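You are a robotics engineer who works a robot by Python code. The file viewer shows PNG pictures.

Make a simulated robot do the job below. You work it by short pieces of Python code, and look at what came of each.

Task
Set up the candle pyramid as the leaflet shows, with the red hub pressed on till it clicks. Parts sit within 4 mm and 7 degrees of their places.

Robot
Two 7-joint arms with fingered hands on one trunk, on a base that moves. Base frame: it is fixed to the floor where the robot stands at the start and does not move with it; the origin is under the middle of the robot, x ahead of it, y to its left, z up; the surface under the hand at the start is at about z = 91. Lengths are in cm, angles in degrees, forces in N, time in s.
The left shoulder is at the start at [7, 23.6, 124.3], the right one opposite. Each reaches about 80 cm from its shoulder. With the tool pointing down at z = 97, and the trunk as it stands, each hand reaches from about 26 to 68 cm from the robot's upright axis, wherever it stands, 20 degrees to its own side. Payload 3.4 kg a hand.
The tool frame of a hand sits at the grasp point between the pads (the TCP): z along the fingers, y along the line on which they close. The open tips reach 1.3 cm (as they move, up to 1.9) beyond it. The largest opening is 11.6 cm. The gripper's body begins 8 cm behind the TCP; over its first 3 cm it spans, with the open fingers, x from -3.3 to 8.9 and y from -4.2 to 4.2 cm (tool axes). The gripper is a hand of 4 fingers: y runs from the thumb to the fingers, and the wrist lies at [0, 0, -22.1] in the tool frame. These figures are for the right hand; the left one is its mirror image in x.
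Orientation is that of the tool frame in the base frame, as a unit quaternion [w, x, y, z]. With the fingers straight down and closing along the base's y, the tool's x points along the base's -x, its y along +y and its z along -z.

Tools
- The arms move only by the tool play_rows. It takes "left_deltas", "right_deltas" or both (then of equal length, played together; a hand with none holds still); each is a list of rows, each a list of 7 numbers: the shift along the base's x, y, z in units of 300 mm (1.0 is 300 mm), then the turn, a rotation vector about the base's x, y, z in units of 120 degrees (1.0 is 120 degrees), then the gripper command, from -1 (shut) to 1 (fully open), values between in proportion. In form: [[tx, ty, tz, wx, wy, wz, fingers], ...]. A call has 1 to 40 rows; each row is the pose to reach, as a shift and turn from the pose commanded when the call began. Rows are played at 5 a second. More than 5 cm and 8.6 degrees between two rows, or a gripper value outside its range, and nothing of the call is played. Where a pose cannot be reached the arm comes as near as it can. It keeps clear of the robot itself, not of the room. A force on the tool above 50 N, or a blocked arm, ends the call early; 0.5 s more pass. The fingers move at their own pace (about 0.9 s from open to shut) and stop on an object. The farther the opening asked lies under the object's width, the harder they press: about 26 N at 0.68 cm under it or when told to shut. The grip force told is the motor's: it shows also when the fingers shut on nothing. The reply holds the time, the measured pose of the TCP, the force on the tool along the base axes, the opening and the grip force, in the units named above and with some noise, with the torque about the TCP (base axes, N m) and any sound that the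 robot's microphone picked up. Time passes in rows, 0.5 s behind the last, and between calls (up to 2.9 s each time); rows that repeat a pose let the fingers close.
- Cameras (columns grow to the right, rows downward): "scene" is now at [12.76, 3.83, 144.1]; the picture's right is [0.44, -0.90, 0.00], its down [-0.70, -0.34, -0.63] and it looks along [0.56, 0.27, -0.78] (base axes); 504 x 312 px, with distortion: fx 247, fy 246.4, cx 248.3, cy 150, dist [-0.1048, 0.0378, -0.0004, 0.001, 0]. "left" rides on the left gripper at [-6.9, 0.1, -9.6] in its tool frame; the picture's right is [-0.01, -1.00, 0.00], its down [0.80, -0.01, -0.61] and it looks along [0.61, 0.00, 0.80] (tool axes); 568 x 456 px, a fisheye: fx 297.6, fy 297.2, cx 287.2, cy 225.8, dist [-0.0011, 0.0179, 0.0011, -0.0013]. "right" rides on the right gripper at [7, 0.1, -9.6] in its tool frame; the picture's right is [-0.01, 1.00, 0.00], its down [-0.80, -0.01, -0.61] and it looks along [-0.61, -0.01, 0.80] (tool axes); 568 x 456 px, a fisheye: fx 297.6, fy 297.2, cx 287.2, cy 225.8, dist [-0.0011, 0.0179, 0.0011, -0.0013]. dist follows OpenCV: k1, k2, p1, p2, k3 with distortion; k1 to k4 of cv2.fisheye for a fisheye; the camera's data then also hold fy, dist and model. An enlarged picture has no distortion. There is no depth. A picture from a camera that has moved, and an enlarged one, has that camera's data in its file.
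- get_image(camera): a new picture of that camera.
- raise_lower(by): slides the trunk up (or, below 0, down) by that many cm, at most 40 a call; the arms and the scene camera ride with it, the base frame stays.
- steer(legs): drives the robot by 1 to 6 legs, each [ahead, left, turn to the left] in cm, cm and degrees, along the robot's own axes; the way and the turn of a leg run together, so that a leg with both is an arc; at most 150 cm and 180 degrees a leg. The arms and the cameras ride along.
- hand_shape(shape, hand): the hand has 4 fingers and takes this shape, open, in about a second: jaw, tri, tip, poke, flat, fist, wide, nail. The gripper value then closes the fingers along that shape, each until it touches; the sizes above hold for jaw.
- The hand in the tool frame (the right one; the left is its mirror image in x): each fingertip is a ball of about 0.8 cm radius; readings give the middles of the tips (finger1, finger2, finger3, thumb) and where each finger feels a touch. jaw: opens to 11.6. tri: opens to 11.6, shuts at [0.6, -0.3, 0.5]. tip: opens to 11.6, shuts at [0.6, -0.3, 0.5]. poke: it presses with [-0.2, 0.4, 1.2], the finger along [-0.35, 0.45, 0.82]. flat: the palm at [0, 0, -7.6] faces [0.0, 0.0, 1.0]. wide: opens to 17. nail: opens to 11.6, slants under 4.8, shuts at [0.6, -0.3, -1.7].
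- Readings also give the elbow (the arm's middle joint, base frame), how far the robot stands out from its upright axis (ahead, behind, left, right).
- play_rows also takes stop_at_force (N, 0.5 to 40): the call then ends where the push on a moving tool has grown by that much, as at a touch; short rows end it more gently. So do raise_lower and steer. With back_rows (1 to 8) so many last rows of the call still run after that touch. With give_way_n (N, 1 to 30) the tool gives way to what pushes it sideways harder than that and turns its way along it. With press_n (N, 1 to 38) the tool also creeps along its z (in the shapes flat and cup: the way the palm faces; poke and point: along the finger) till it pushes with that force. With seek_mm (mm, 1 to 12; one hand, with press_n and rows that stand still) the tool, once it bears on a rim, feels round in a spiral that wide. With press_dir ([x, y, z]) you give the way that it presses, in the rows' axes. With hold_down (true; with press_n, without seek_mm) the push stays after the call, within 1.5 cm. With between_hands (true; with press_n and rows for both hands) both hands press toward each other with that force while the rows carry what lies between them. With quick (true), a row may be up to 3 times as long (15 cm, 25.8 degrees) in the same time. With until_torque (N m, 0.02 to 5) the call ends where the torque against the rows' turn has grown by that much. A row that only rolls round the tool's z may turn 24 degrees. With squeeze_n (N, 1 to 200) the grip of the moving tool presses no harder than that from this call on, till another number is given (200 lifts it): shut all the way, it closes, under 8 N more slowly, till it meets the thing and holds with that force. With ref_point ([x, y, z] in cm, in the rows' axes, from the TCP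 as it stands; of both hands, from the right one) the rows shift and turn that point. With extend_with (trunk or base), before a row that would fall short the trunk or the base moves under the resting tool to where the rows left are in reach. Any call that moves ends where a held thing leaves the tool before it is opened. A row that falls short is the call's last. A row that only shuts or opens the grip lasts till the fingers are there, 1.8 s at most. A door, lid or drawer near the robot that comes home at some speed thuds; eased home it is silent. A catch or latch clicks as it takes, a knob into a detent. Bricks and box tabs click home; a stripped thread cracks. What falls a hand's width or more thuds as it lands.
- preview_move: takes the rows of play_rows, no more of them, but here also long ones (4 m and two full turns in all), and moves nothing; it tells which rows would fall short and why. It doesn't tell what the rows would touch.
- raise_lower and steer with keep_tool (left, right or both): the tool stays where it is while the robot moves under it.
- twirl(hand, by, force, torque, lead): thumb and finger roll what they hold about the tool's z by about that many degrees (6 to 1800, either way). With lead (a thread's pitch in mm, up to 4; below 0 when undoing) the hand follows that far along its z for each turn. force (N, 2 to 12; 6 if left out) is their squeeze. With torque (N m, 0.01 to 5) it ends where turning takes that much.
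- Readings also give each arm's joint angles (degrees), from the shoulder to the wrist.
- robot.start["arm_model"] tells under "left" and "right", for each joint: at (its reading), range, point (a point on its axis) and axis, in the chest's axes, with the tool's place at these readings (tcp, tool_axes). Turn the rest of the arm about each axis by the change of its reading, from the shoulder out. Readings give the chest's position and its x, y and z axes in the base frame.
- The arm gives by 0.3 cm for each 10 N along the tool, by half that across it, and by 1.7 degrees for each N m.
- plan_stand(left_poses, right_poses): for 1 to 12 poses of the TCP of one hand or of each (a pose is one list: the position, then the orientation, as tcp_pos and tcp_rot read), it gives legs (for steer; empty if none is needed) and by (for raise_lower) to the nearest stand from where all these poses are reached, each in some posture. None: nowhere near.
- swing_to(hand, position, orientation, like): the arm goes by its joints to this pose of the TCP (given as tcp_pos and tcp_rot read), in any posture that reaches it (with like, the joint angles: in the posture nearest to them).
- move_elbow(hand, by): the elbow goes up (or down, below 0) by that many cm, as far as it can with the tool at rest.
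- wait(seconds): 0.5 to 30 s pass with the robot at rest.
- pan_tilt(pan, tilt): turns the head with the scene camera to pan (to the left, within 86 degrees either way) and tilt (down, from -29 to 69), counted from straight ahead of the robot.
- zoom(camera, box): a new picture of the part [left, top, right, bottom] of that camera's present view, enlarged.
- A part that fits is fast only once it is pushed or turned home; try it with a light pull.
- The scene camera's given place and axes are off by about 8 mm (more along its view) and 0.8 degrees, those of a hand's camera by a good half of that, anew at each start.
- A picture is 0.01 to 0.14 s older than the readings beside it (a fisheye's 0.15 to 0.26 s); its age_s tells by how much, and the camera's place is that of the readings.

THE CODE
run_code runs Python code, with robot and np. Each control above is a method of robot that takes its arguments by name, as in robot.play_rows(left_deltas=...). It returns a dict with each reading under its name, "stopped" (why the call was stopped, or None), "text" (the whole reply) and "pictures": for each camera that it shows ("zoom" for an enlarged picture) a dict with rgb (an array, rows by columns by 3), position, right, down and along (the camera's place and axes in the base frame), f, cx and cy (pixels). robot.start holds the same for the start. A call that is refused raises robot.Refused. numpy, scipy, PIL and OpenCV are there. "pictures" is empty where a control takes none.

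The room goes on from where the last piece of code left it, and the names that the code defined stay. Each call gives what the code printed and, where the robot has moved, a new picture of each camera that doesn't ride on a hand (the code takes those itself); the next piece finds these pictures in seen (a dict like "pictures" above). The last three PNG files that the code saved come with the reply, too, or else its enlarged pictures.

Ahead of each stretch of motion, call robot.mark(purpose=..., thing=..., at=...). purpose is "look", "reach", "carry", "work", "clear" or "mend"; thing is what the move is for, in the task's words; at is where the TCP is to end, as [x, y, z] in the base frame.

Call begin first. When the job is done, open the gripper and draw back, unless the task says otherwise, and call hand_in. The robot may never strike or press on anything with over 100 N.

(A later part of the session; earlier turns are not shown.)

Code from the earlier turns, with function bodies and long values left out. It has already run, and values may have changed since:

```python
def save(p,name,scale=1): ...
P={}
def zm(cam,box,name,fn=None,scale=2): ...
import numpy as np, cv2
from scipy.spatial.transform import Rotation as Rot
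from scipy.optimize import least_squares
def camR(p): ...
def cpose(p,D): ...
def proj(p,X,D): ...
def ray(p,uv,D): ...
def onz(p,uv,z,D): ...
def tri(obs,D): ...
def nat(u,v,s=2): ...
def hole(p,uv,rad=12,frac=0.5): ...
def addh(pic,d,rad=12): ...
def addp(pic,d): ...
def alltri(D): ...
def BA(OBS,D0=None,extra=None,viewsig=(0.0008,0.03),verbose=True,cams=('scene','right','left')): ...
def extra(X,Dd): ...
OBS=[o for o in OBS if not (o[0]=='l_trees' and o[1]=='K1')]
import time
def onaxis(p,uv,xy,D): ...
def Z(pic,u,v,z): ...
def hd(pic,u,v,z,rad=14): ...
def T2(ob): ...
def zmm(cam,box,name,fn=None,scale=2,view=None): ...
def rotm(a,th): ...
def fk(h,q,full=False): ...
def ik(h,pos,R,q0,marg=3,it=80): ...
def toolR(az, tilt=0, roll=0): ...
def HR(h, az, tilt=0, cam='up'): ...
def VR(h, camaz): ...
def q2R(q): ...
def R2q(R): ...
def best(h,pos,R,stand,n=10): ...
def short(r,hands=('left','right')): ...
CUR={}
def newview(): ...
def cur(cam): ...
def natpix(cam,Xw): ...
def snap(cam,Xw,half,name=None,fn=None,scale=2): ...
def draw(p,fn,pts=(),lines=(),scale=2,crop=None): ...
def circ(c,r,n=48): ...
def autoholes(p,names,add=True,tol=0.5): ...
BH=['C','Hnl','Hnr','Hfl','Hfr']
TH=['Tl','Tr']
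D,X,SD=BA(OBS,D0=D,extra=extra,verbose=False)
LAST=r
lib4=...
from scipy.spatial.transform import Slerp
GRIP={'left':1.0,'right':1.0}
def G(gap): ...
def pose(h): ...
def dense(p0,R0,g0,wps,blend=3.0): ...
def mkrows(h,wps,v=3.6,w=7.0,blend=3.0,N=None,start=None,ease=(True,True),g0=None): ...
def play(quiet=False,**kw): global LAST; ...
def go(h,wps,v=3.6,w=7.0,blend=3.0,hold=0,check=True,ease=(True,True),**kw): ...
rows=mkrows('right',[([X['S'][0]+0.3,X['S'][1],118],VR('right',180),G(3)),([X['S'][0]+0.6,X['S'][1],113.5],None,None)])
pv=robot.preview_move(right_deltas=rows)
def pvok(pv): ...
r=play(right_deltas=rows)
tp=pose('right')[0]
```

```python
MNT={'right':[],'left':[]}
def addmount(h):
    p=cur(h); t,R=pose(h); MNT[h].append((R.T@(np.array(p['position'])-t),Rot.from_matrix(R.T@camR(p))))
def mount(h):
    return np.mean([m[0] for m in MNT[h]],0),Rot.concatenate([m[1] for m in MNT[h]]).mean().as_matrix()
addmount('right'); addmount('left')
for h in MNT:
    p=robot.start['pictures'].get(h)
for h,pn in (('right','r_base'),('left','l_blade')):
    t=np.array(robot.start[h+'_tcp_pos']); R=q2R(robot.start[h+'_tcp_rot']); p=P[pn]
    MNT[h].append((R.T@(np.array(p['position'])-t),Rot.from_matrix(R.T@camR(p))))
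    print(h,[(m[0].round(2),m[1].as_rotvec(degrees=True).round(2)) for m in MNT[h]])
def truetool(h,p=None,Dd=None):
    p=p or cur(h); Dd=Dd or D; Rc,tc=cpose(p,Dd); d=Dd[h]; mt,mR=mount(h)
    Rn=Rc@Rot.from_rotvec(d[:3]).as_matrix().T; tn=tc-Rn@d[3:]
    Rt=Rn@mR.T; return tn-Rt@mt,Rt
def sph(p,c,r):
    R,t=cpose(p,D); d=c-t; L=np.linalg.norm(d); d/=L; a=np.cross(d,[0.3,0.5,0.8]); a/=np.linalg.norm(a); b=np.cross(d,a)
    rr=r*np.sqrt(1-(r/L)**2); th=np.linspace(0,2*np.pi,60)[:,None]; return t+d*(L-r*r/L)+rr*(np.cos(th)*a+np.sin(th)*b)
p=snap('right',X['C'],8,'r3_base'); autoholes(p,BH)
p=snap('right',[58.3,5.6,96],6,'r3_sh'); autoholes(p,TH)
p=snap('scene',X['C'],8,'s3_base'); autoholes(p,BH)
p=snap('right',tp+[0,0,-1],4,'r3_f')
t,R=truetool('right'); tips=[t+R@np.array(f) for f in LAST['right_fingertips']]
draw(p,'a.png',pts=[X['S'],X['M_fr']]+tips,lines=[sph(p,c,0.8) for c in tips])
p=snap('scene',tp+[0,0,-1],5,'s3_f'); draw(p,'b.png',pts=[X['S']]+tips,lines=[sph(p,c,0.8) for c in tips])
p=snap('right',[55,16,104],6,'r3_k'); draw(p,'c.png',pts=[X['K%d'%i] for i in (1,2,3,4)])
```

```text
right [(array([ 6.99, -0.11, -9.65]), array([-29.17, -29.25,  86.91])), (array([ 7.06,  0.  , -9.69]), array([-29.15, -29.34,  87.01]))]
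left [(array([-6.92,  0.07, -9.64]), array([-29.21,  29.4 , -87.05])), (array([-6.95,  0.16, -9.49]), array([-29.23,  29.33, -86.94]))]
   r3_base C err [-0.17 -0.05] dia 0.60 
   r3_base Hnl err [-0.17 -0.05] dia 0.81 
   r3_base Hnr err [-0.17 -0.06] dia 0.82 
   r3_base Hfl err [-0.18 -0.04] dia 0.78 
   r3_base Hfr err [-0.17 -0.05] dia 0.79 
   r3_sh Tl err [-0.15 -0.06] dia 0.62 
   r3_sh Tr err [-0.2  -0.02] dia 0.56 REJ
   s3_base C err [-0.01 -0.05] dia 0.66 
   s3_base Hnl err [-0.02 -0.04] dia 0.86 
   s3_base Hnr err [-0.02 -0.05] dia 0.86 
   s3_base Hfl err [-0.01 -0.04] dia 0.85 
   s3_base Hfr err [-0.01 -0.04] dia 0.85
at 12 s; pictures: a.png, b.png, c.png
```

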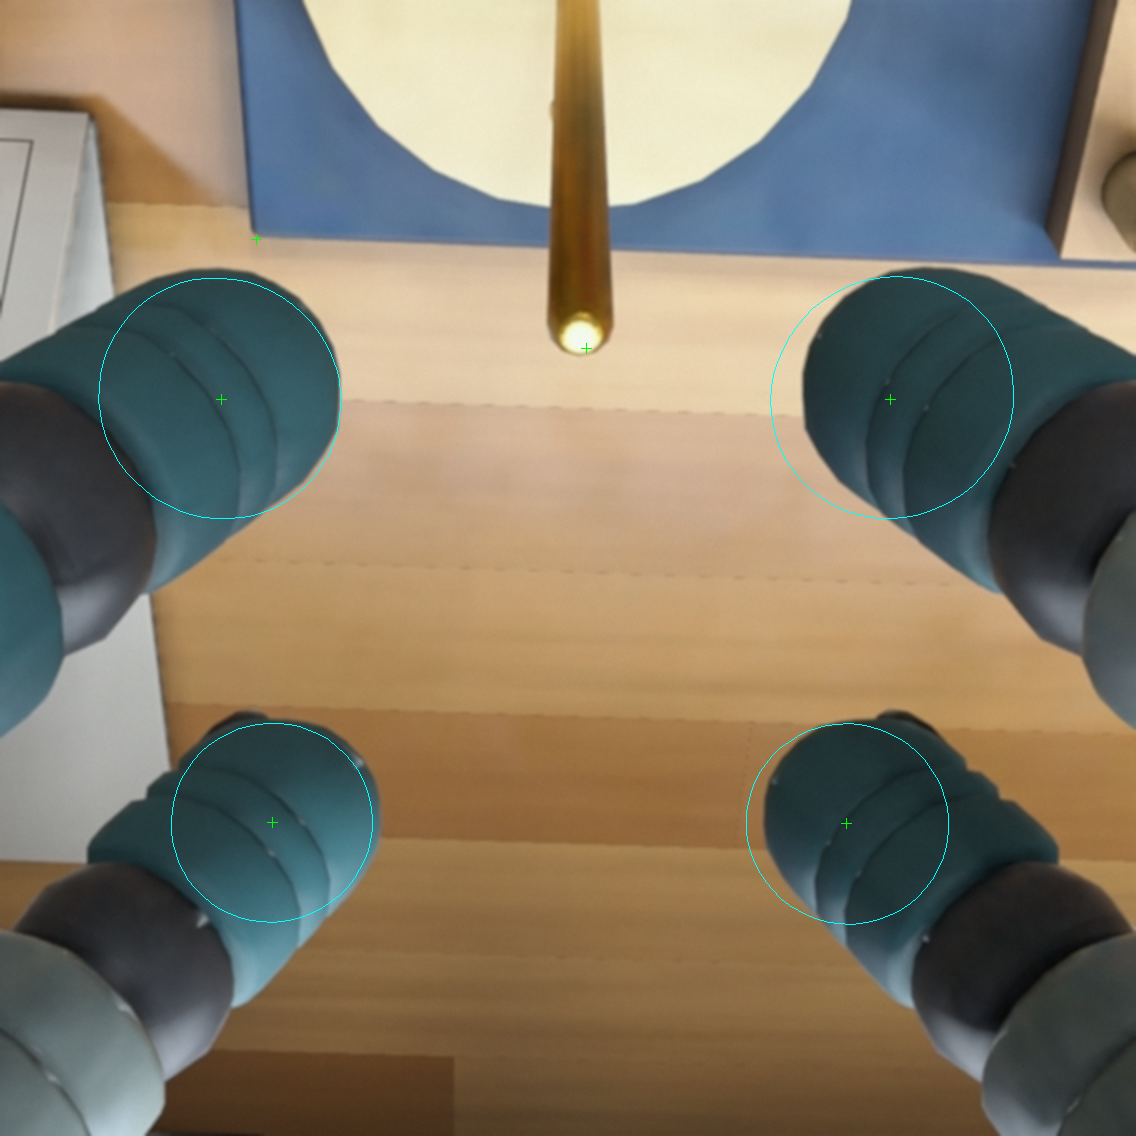

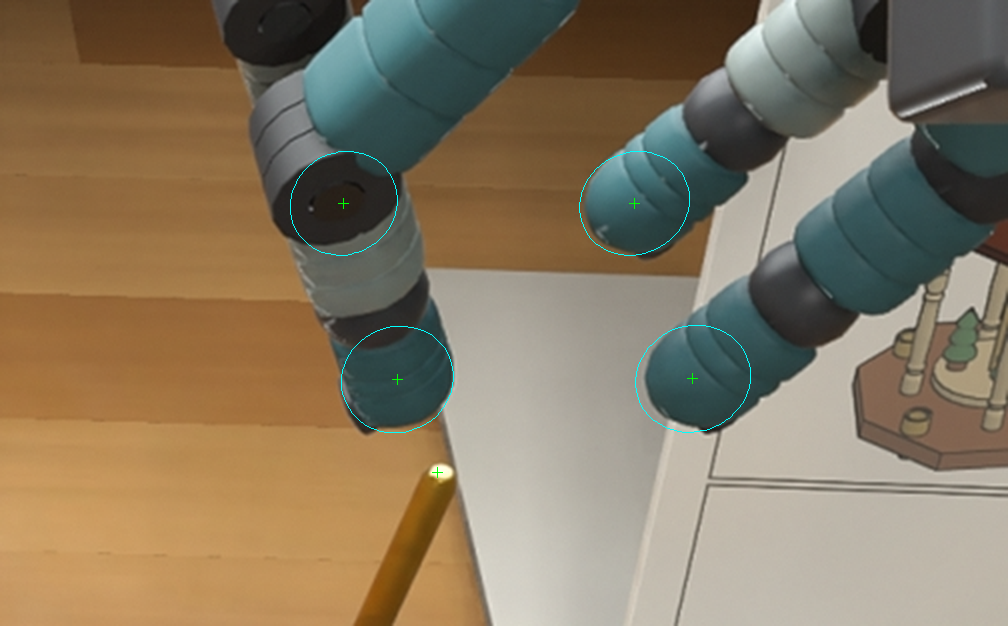

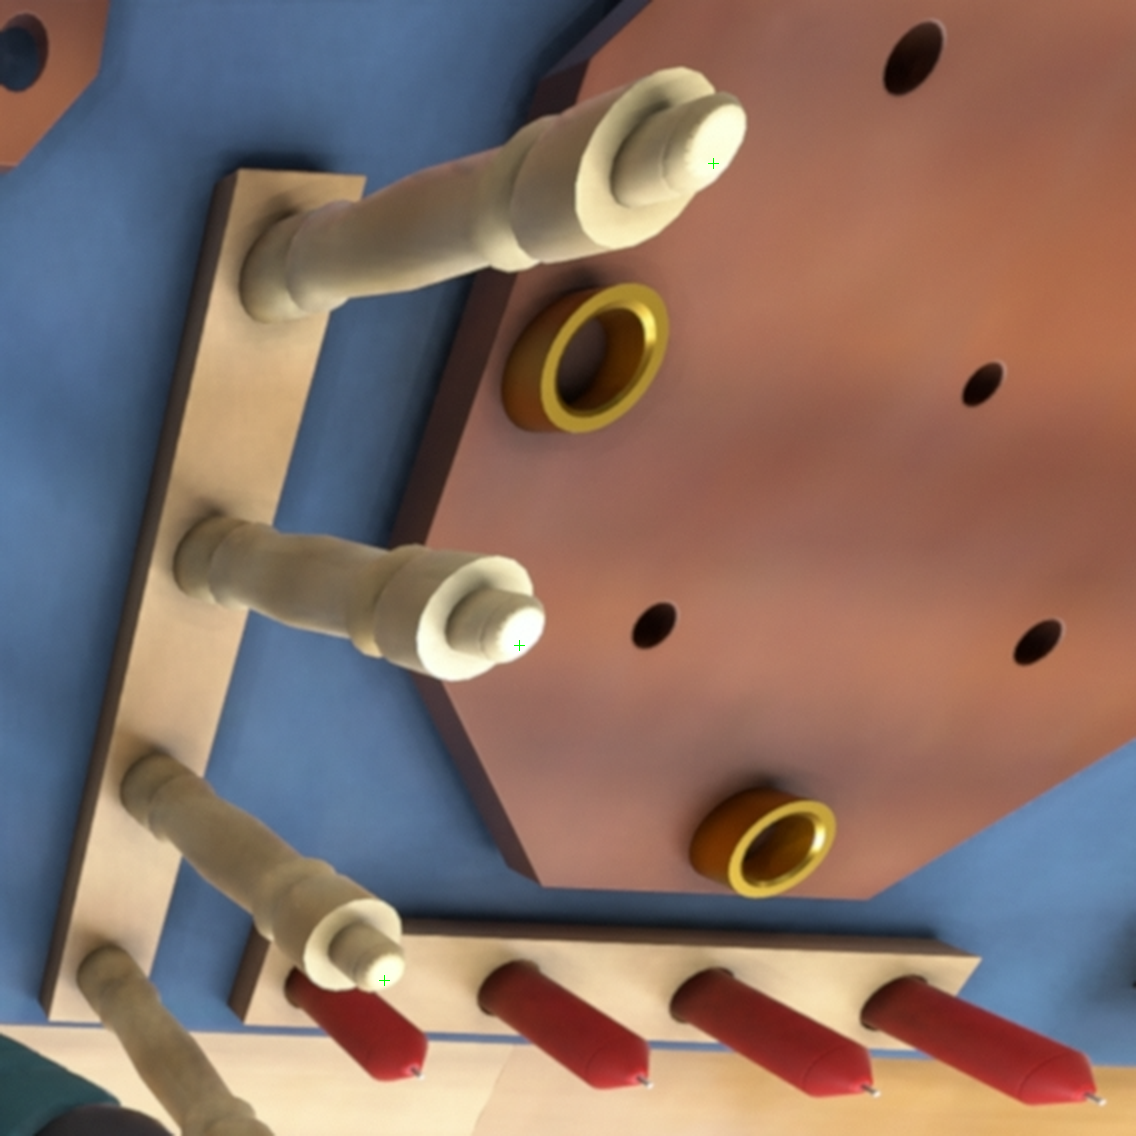

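```python
mR_r=mount('right')[1]; mR_l=mount('left')[1]
MT={'right':np.array([7.0,0.05,-9.63]),'left':np.array([-6.93,0.1,-9.58])}
def mount(h): return MT[h],(mR_r if h=='right' else mR_l)
addp('r3_f',dict(S=(581,334),M_fr=(254,236)))
addp('s3_f',dict(S=(441,471)))
addp('r3_k',dict(K1=(721,133),K2=(522,627),K3=(385,970),W4=(421,1076),W3=(650,1084),W2=(877,1094),W1=(1103,1102)))
FOBS=[('r3_f','r3_f','right',np.array([1.865,-0.015,0.425]),nat(572,393),1.5),('r3_f','r3_f','right',np.array([-1.905,-0.02,0.38]),nat(572.5,822),1.5),
      ('s3_f','r3_f','right',np.array([1.87,-2.27,0.43]),nat(699,377),1.5),('s3_f','r3_f','right',np.array([-1.91,-2.33,0.4]),nat(638,204),1.5),('s3_f','r3_f','right',np.array([1.86,2.24,0.42]),nat(397,374),1.5)]
def extra2(Xs,Dd):
    r=extra(Xs,Dd)
    for pic,hp,h,pt,uv,s in FOBS:
        t,R=truetool(h,P[hp],Dd); r+=list((proj(P[pic],t+R@pt,Dd)-uv)/s)
    return r
t0=time.time()
D,X,SD=BA(OBS,D0=D,extra=extra2,viewsig=(0.0012,0.06)); print(time.time()-t0)
for n in ['C','S','K1','K4','G1','Rc','A1a']: print(n,X[n].round(2),SD[n].round(2))
print(truetool('right'),pose('right'))
```

```text
scene [0.71 0.65 0.46] [ 0.22  0.09 -0.15] sd [0.1 0.1 0.1] [0.1  0.1  0.12]
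right [ 0.25 -0.27 -0.11] [-0.04 -0.01 -0.08] sd [0.1  0.09 0.11] [0.03 0.03 0.08]
left [-0.28  0.31 -0.17] [ 0.14 -0.2   0.07] sd [0.16 0.12 0.12] [0.1  0.12 0.12]
r1 [-0.05 -0.03 -0.05] [-0.06 -0.01 -0.1 ] sd [0.06 0.05 0.05] [0.06 0.05 0.06]
r3 [ 0.08 -0.03  0.05] [0.06 0.07 0.08] sd [0.06 0.05 0.05] [0.05 0.05 0.05]
s1 [ 0.03 -0.01  0.04] [-0.01 -0.02  0.03] sd [0.05 0.05 0.05] [0.05 0.05 0.05]
s3 [ 0.02 -0.01 -0.02] [-0.02 -0.02  0.04] sd [0.05 0.05 0.05] [0.05 0.05 0.05]
v_l [-0.02  0.02 -0.01] [ 0.01 -0.01  0.  ] sd [0.07 0.07 0.07] [0.06 0.06 0.06]
v_r [ 0.    0.05 -0.  ] [ 0.03 -0.07 -0.02] sd [0.05 0.05 0.05] [0.05 0.05 0.05]
v_s [-0.    0.    0.01] [ 0.04  0.05 -0.03] sd [0.05 0.05 0.04] [0.05 0.05 0.04]
v_s1 [-0.04  0.04 -0.01] [ 0.   -0.   -0.03] sd [0.05 0.05 0.04] [0.05 0.05 0.05]
s_base rms 0.36 []
s1_base rms 0.66 []
r_base rms 0.60 []
l_trees rms 0.91 [('G2', np.float64(2.3)), ('G3', np.float64(2.4))]
s_hub rms 0.25 []
s1_hub rms 0.29 []
r_hub rms 0.17 []
s_cols rms 0.54 []
s1_cols rms 0.41 []
r_shaft rms 0.34 []
s_trees rms 0.60 []
s1_trees rms 0.31 []
l_blade rms 0.55 []
s_cand rms 0.20 []
s1_cand rms 0.41 []
s_blades rms 0.48 []
s1_blades rms 0.64 []
s2_base rms 0.10 []
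s2_roof rms 0.14 []
s2_sh rms 0.12 []
r2_base rms 0.21 []
r2_roof rms 0.12 []
r2_sh rms 1.00 [('K1', np.float64(2.2))]
r3_base rms 0.24 []
r3_sh rms 0.19 []
s3_base rms 0.15 []
r3_f rms 0.44 []
s3_f rms 1.03 []
r3_k rms 0.56 []
17.193213939666748
C [51.15 29.94 94.5 ] [0.09 0.07 0.12]
S [ 58.33   5.48 109.53] [0.07 0.05 0.09]
K1 [ 49.28  16.18 105.81] [0.07 0.05 0.09]
K4 [ 63.08  15.58 105.78] [0.08 0.06 0.1 ]
G1 [38.35 36.42 98.42] [0.09 0.08 0.11]
Rc [42.07  6.7  94.05] [0.08 0.06 0.12]
A1a [39.41 54.48 94.83] [0.12 0.13 0.14]
(array([ 58.84277069,   5.39417792, 113.60616608]), array([[-9.99998520e-01, -1.25441579e-05, -1.72019124e-03],
       [-9.77831163e-06,  9.99998707e-01, -1.60787038e-03],
       [ 1.72020919e-03, -1.60785119e-03, -9.99997228e-01]])) (array([ 58.74,   5.49, 113.62]), array([[-1.      ,  0.      ,  0.      ],
       [ 0.      ,  0.999998, -0.002   ],
       [-0.      , -0.002   , -0.999998]]))
at 12 s; pictures: none, as the robot has not moved
```

```python
lib5=r'''
def reg(cam,obs,sig=(0.0015,0.08),px=0.5,verbose=True):
    # obs: list of (pic, world point, uv); refines this view's pose
    v=cur(cam)['view']
    def res(e):
        Dd=dict(D); Dd[v]=e
        return np.concatenate([(proj(p,Q,Dd)-uv)/px for p,Q,uv in obs]+[e/np.array([sig[0]]*3+[sig[1]]*3)])
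    s=least_squares(res,np.zeros(6),loss='soft_l1',f_scale=2); D[v]=s.x
    e=[np.linalg.norm(proj(p,Q,D)-uv) for p,Q,uv in obs]
    if verbose: print('reg',cam,len(obs),'pts',np.degrees(s.x[:3]).round(2),s.x[3:].round(2),'res',np.round(e,1))
def regauto(cam,groups=(('C',8,BH),),quiet=True,**kw):
    import io,contextlib
    obs=[]; D.pop(cur(cam)['view'],None)
    for c,half,names in groups:
        p=snap(cam,X[c] if isinstance(c,str) else c,half,'%s_%s'%(cur(cam)['view'],c if isinstance(c,str) else 'g'))
        with contextlib.redirect_stdout(io.StringIO()) if quiet else contextlib.nullcontext():
            o=autoholes(p,names,add=False)
        obs+=[(p,X[n],q) for n,q in o.items()]
    if obs: reg(cam,obs,**kw)
    else: print('reg',cam,'no points')
    return obs
def est(h):
    # best guess of the tool pose: camera-based if this view is registered, else readings
    t,R=pose(h)
    if h in CUR:
        t2,R2=truetool(h)
        if CUR[h]['view'] in D: return t2,R2
        return (t+t2)/2,Rot.from_matrix([R,R2]).mean().as_matrix()
    return t,R
def go(h,wps,v=3.6,w=7.0,blend=3.0,hold=0,check=True,ease=(True,True),start=None,dry=False,**kw):
    rows=mkrows(h,wps,v,w,blend,ease=ease,start=start or est(h)); rows+= [rows[-1]]*hold
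    assert len(rows)<=40,len(rows)
    if check:
        pv=robot.preview_move(**{h+'_deltas':rows})
        if not pvok(pv): print('PREVIEW:',pv['text']); raise RuntimeError('preview')
    if dry: return rows
    return play(**{h+'_deltas':rows},**kw)
def grip(h,g,n=1,**kw):
    return play(**{h+'_deltas':[[0,0,0,0,0,0,g]]*n},**kw)
def tips(h):
    t,R=est(h); return np.array([t+R@np.array(f) for f in LAST[h+'_fingertips']])
'''
open('lib5.py','w').write(lib5); exec(lib5)
PIN={'right':np.array([1.88,0,0.46]),'left':np.array([-1.9,0,0.46])}
Rv=VR('right',180)
tgt=np.array([X['S'][0],X['S'][1],107.4])-Rv@PIN['right']
robot.mark(purpose='reach',thing='shaft with turntable',at=tgt.round(1).tolist())
r=go('right',[(tgt+[0,0,3],Rv,G(2.2)),(tgt,None,G(1.8))],v=2.2,blend=1.5)
regauto('right',[('C',8,BH),('Tl',6,TH)]); regauto('scene')
print(tips('right').round(2),X['S'])
p=snap('right',tgt+[-1.9,0,0],3.5); draw(p,'a.png',lines=[sph(p,c,0.8) for c in tips('right')],pts=[X['S']])
p=snap('scene',tgt+[-1.9,0,0],5); draw(p,'b.png',lines=[sph(p,c,0.8) for c in tips('right')],pts=[X['S']])
```

```text
t=13.5 stop=None
 right pos [60.16, 5.57, 107.85] z [-0.002 -0.002 -1.   ] x [-1.     0.     0.002] F [-0.6, -0.2, 0.3] T [0.05, -0.03, -0.02] gap 1.95 grip 0.0 q [90.5, 42.6, -96.2, 83.5, 91.0, -84.2, -49.2]
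 extra: right joints allow a turn about the tool's z of: [220.0, -120.0]
 chest [6.28, 28.05, 133.28] base [6.1, 28.01, -0.3]
reg right 4 pts [ 0.02  0.02 -0.02] [-0.07  0.02 -0.08] res [0.1 0.1 0.2 0.1]
reg scene 5 pts [ 0.02 -0.01  0.01] [-0.01 -0.02  0.02] res [0.  0.1 0.1 0.1 0.1]
[[ 58.18   7.17 107.68]
 [ 61.97   7.13 107.61]
 [ 61.97   3.76 107.57]
 [ 58.2    3.78 107.51]] [ 58.32504454   5.47734864 109.52755418]
at 14 s; pictures: scene, a.png, b.png
```

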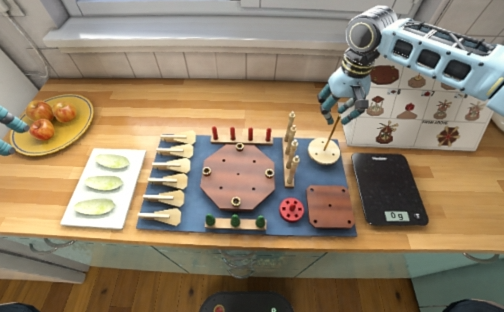

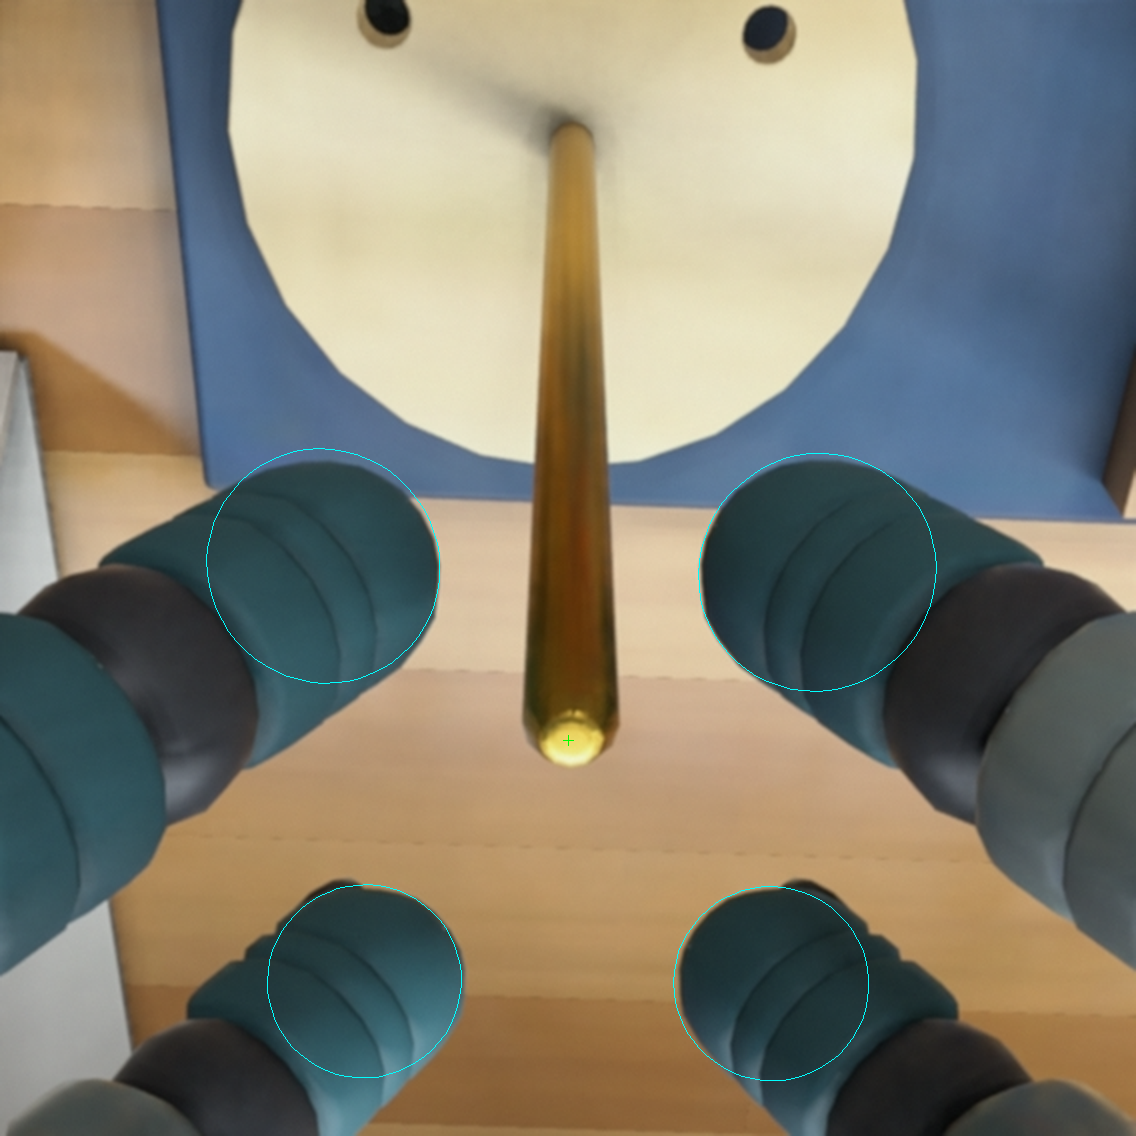

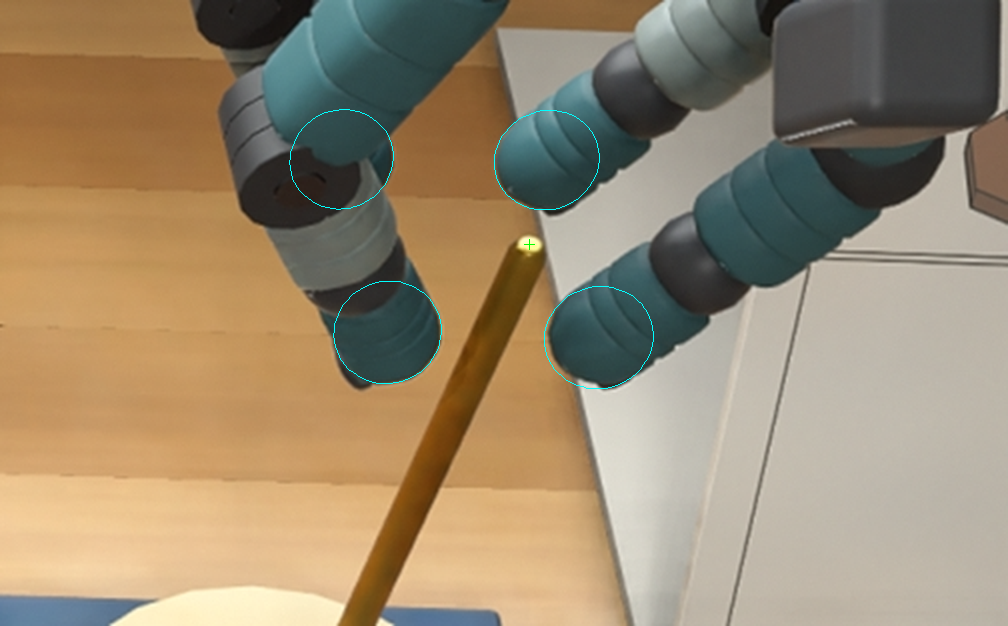

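```python
r=play(right_deltas=[[0.06/30,0,0,0,0,0,G(1.0)],[0.06/30,0,0,0,0,0,-1],[0.06/30,0,0,0,0,0,-1]],squeeze_n=14); print(r['right_fingertips'])
regauto('right',[('C',8,BH),('Tl',6,TH)]); regauto('scene')
print(tips('right').round(2),X['S'])
p=snap('right',tgt+[-1.9,0,0],3.5); draw(p,'a.png',lines=[sph(p,c,0.8) for c in tips('right')],pts=[X['S']])
p=snap('scene',tgt+[-1.9,0,0],5); draw(p,'b.png',lines=[sph(p,c,0.8) for c in tips('right')],pts=[X['S']])
```

```text
t=15.5 stop=None
 right pos [60.15, 5.7, 107.85] z [-0.002 -0.002 -1.   ] x [-1.     0.     0.002] F [0.4, -0.1, 0.4] T [0.03, 0.05, -0.05] gap 0.06 grip 13.8 q [90.5, 42.3, -96.2, 83.1, 91.0, -84.2, -49.3]
 extra: left_mean force: [0.39, -0.12, 0.08] | right_mean force: [-0.03, 0.06, 0.25] | right joints allow a turn about the tool's z of: [220.0, -120.0]
 chest [6.29, 28.05, 133.28] base [6.1, 28.01, -0.3]
[[1.91, 0.44, 0.24], [-1.89, 0.56, 0.25], [-1.9, -0.46, 0.39], [1.95, -0.39, 0.33]]
reg right 4 pts [ 0.05  0.07 -0.02] [-0.   -0.02 -0.13] res [0.  0.2 0.1 0. ]
reg scene 5 pts [ 0.02 -0.01  0.01] [-0.01 -0.02  0.02] res [0.  0.1 0.2 0.1 0.1]
[[ 58.26   5.95 107.67]
 [ 62.06   6.07 107.66]
 [ 62.07   5.05 107.52]
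 [ 58.22   5.12 107.58]] [ 58.32504454   5.47734864 109.52755418]
at 16 s; pictures: scene, a.png, b.png
```

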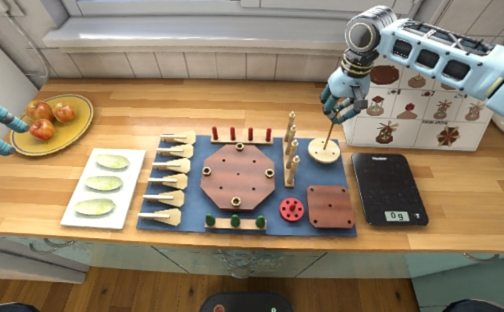

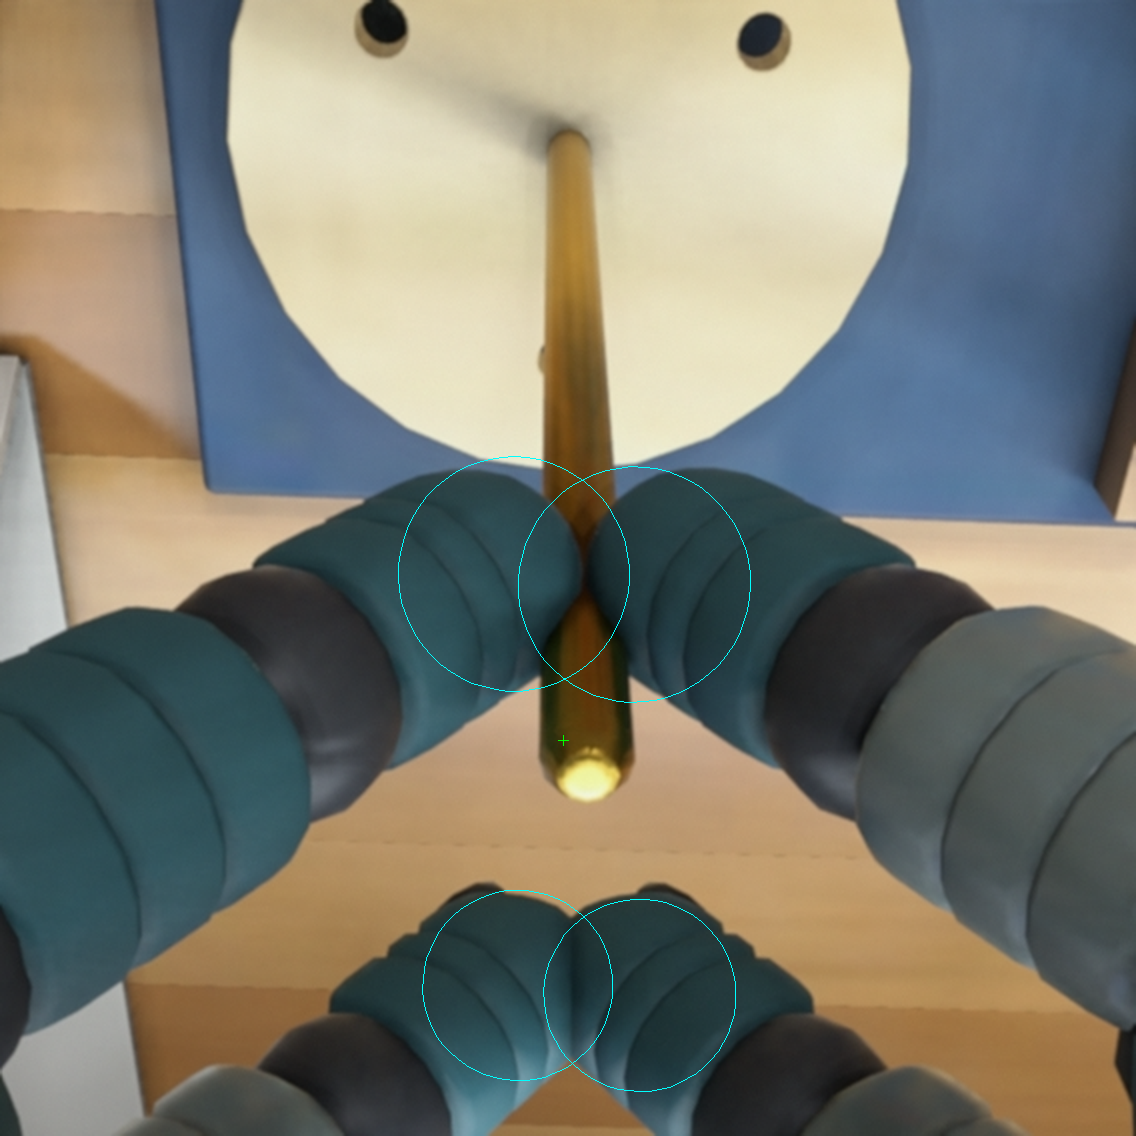

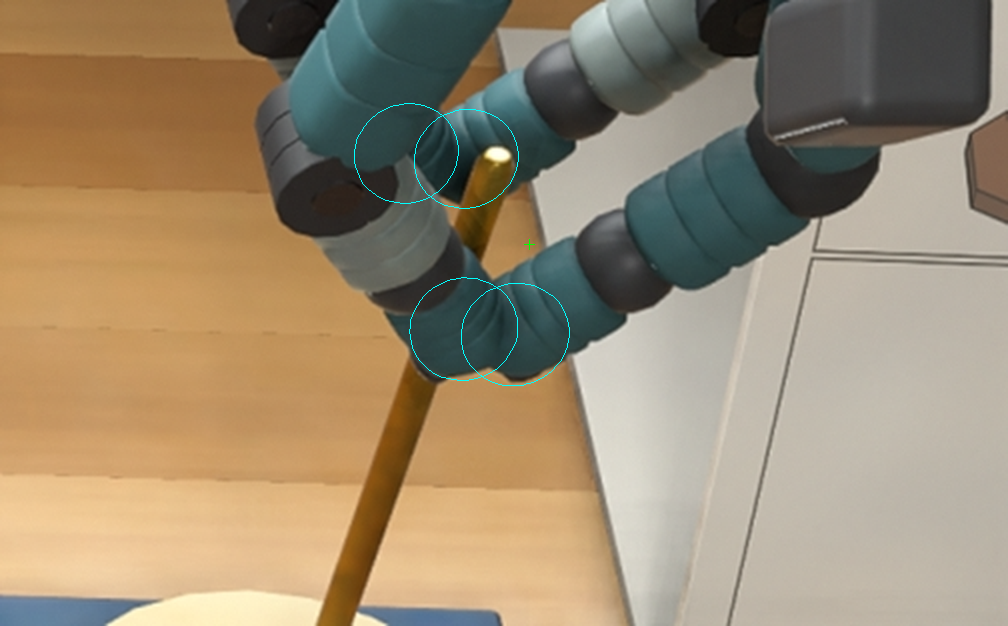

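```python
pr=snap('right',tgt+[-1.9,0,0],3.5,'tr'); ps=snap('scene',tgt+[-1.9,0,0],5,'ts')
Q,e=tri([(pr,nat(588,778)),(ps,nat(497,155))],D); print(Q,e)
p=snap('scene',[58.3,5.5,96],6); draw(p,'a.png',lines=[circ([58.33,5.48,X['Tl'][2]],4.5)],pts=[X['Tl'],X['Tr']])
print(LAST['text'])
p=snap('right',tgt+[-1.9,0,-0.3],1.5); draw(p,'b.png')
```

```text
[ 58.76561188   5.86202711 110.25288209] [0.6005030066097136, 0.6005030066097088]
time: 15.5
left_tcp_pos: [37.69, 65.25, 128.37]
left_tcp_rot: [-0.001, 0.0, 1.0, -0.001]
left_contact_force: [0.2, 0.5, -0.7]
left_mean force: [0.39, -0.12, 0.08]
left_wrist_torque: [-0.01, 0.0, -0.04]
left_finger_gap: 11.6
left_gripper_force: 0.1
left_shape: jaw
left_fingertips: [[-1.88, 6.59, 0.55], [1.91, 6.59, 0.54], [1.97, -6.62, 0.49], [-1.96, -6.57, 0.49]]
left_joint angles: [35.2, 94.2, -1.6, 122.3, -67.3, 115.8, -53.8]
left_elbow: [14.26, 78.97, 136.38]
right_tcp_pos: [60.15, 5.7, 107.85]
right_tcp_rot: [-0.001, 0.0, 1.0, -0.001]
right_contact_force: [0.4, -0.1, 0.4]
right_mean force: [-0.03, 0.06, 0.25]
right_wrist_torque: [0.03, 0.05, -0.05]
right_finger_gap: 0.06
right_gripper_force: 13.8
right_shape: tri
right_fingertips: [[1.91, 0.44, 0.24], [-1.89, 0.56, 0.25], [-1.9, -0.46, 0.39], [1.95, -0.39, 0.33]]
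right_joint angles: [90.5, 42.3, -96.2, 83.1, 91.0, -84.2, -49.3]
right_elbow: [35.04, -11.76, 133.01]
right joints allow a turn about the tool's z of: [220.0, -120.0]
trunk travel left (down, up): [-84.0, 10.0]
robot x, y, heading: [6.1, 28.01, -0.3]
stands out: [59.2, 26.3, 57.6, 46.6]
chest position: [6.29, 28.05, 133.28]
chest axes: [[1.0, 0.0007, -0.0025], [-0.0007, 1.0, -0.0006], [0.0025, 0.0006, 1.0]]
head pan, tilt: [0.1, 55.9]
at 16 s; pictures: a.png, b.png
```

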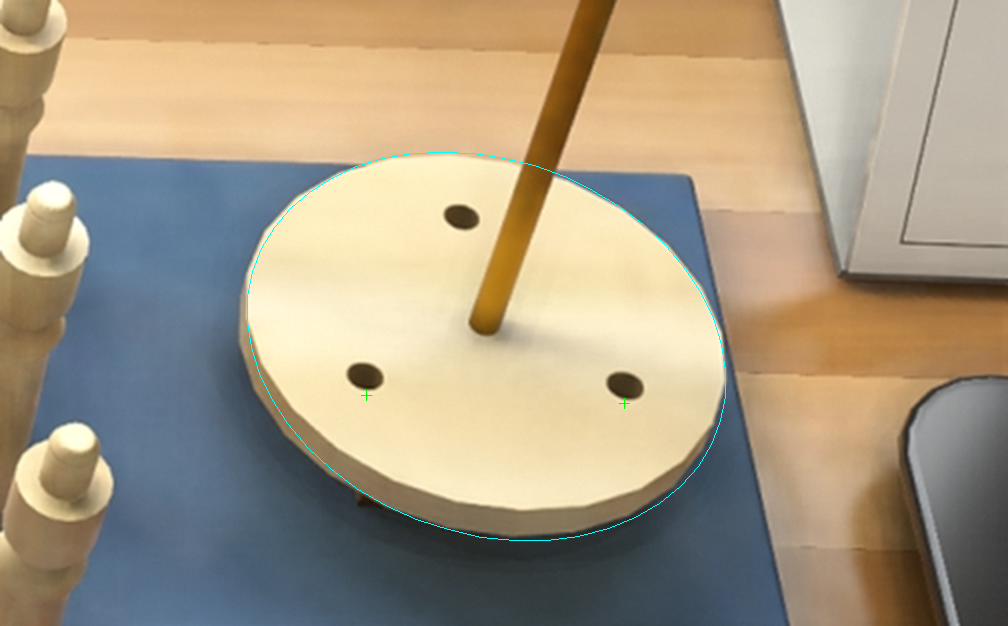

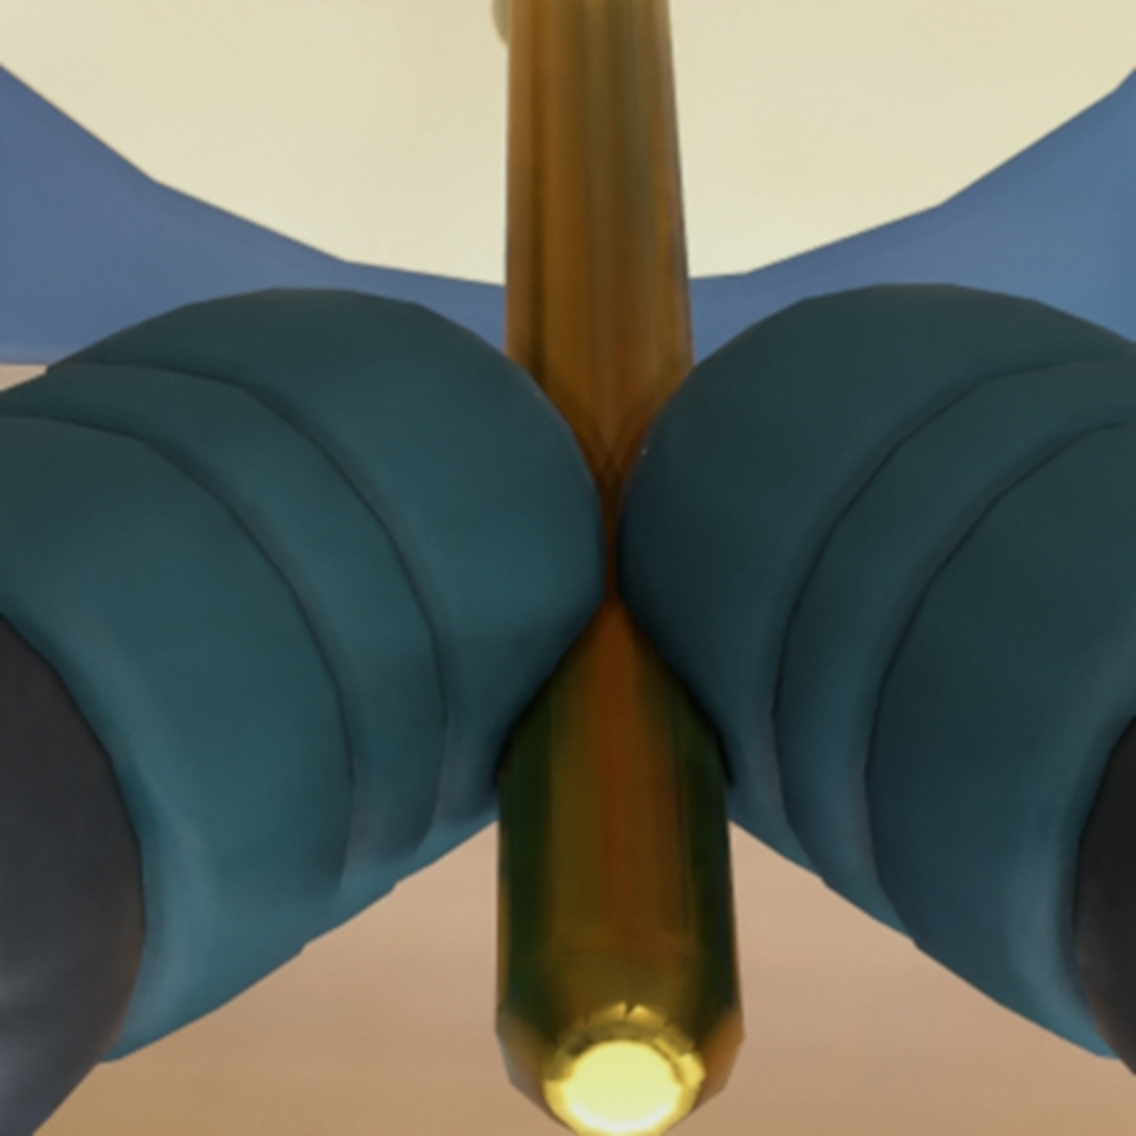

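```python
def wait(s=0.5,hands=('right',)):
    global LAST
    r=robot.wait(seconds=s); LAST=r; newview(); short(r,hands); return r
r=wait(); print(r['right_fingertips'])
regauto('right',[('C',8,BH)]); regauto('scene')
p=snap('right',tgt+[-1.9,0,0],3.5,'tr'); draw(p,'a.png',lines=[sph(p,c,0.8) for c in tips('right')],pts=[X['S']])
p=snap('scene',tgt+[-1.9,0,0],5,'ts'); draw(p,'b.png',lines=[sph(p,c,0.8) for c in tips('right')],pts=[X['S']])
p=snap('scene',[58.3,5.5,96],6); draw(p,'c.png',lines=[circ([58.33,5.48,X['Tl'][2]],4.5)],pts=[X['Tl'],X['Tr']])
```

```text
t=16.1 stop=None
 right pos [60.17, 5.63, 107.8] z [-0.002 -0.002 -1.   ] x [-1.     0.     0.002] F [-0.1, -1.1, 0.6] T [-0.01, 0.02, 0.0] gap 0.06 grip 6.2 q [90.5, 42.5, -96.2, 83.3, 91.0, -84.2, -49.2]
 extra: left_mean force: [0.36, 0.36, 0.22] | right_mean force: [-0.07, -0.06, -0.19]
 chest [6.28, 28.04, 133.28] base [6.1, 28.01, -0.3]
[[1.86, 0.6, 0.27], [-1.97, 0.61, 0.27], [-1.93, -0.62, 0.32], [1.91, -0.5, 0.34]]
reg right 3 pts [ 0.06  0.08 -0.03] [ 0.01 -0.06 -0.16] res [0.  0.2 0.1]
reg scene 5 pts [ 0.02 -0.01  0.01] [-0.01 -0.02  0.02] res [0.  0.1 0.1 0.1 0.1]
at 16 s; pictures: scene, a.png, b.png, c.png
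```

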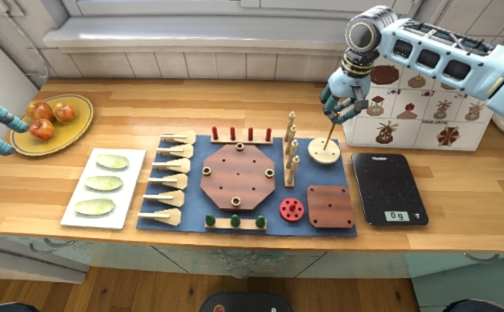

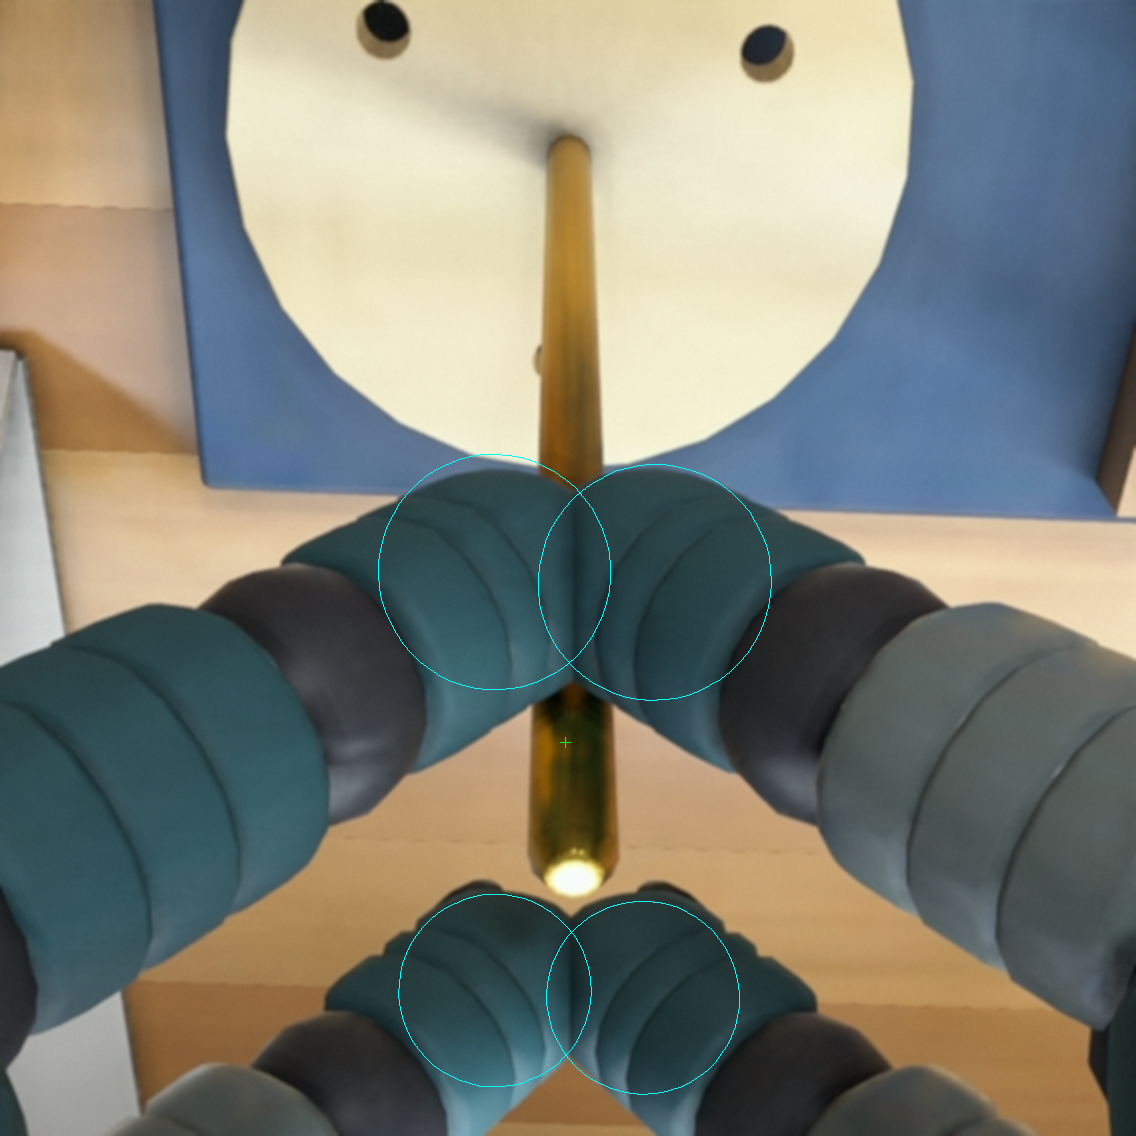

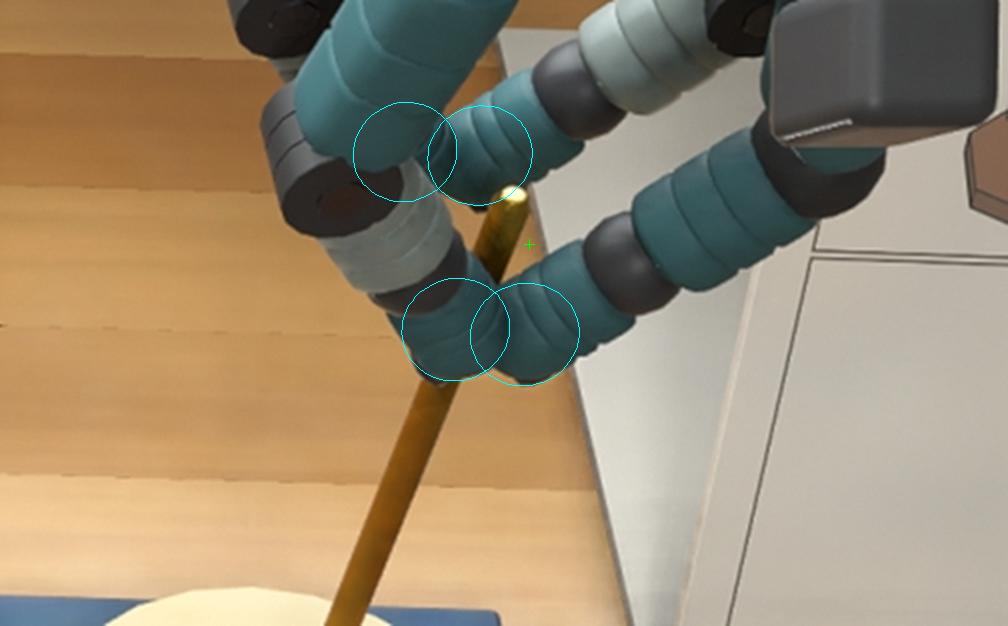

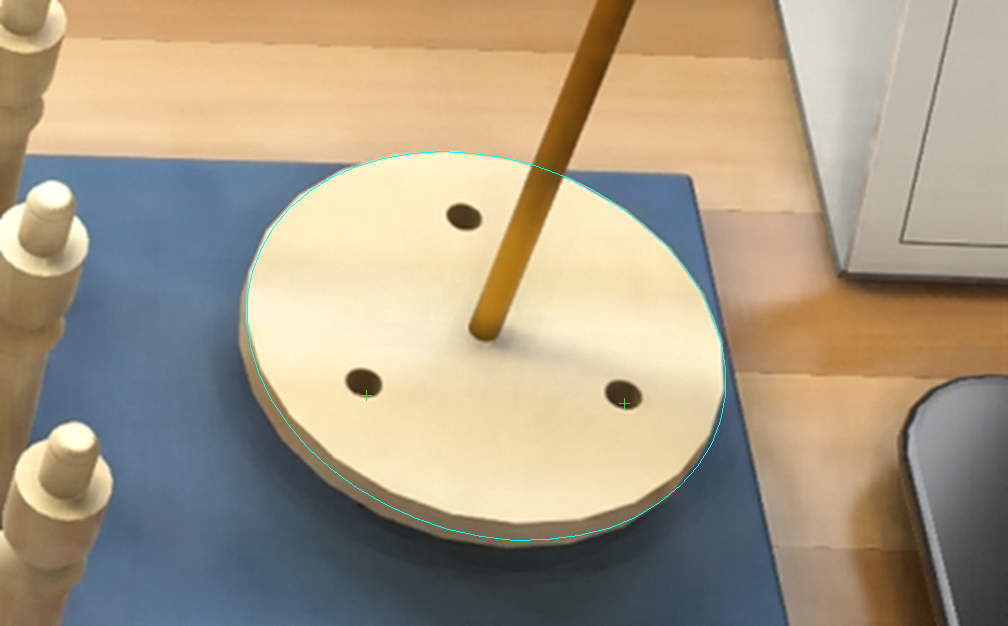

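```python
robot.mark(purpose='mend',thing='shaft with turntable',at=[60.2,5.5,105.8])
r=robot.hand_shape(shape='nail',hand='right'); LAST=r; newview(); GRIP['right']=1.0; short(r,['right'])
t,R=est('right')
rows=mkrows('right',[(t+[0,0,-2.0],None,G(2.0))],start=(t,R)); print(len(rows))
r=play(right_deltas=rows+[rows[-1]],squeeze_n=5); print(r['right_fingertips'])
regauto('right',[('C',8,BH)]); regauto('scene')
c=tips('right')[[0,3]].mean(0); print(tips('right').round(2))
p=snap('right',c,3,'tr'); draw(p,'a.png',lines=[sph(p,c,0.8) for c in tips('right')],pts=[X['S']])
p=snap('scene',c,4,'ts'); draw(p,'b.png',lines=[sph(p,c,0.8) for c in tips('right')],pts=[X['S']])
p=snap('scene',[58.3,5.5,96],6); draw(p,'c.png',lines=[circ([58.33,5.48,X['Tl'][2]],4.5)],pts=[X['Tl'],X['Tr']])
```

```text
t=17.0 stop=None
 right pos [60.16, 5.64, 107.8] z [-0.002 -0.002 -1.   ] x [-1.     0.     0.002] F [-0.5, -0.8, -0.2] T [-0.04, 0.04, 0.0] gap 11.46 grip 0.0 q [90.5, 42.5, -96.2, 83.3, 91.0, -84.2, -49.2]
 chest [6.28, 28.04, 133.28] base [6.1, 28.01, -0.3]
7
t=19.9 stop=None
 right pos [60.3, 5.48, 105.81] z [-0.002 -0.002 -1.   ] x [-1.     0.     0.002] F [0.7, -0.9, 0.7] T [0.04, -0.02, 0.02] gap 2.04 grip 0.1 q [88.3, 42.0, -96.7, 82.4, 89.7, -82.1, -49.5]
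 extra: right joints allow a turn about the tool's z of: [220.0, -120.0]
 chest [6.27, 28.04, 133.28] base [6.1, 28.01, -0.3]
[[1.88, 1.78, -1.78], [-1.85, 1.79, -1.81], [-1.8, -1.82, -1.8], [1.94, -1.73, -1.72]]
reg right 2 pts [ 0.04  0.01 -0.01] [-0.01 -0.04 -0.07] res [0.3 0.3]
reg scene 5 pts [ 0.02 -0.01  0.01] [-0.01 -0.02  0.02] res [0.1 0.1 0.1 0.1 0.1]
[[ 58.39   7.31 107.6 ]
 [ 62.12   7.33 107.62]
 [ 62.08   3.72 107.62]
 [ 58.34   3.8  107.55]]
at 20 s; pictures: scene, a.png, b.png, c.png
```

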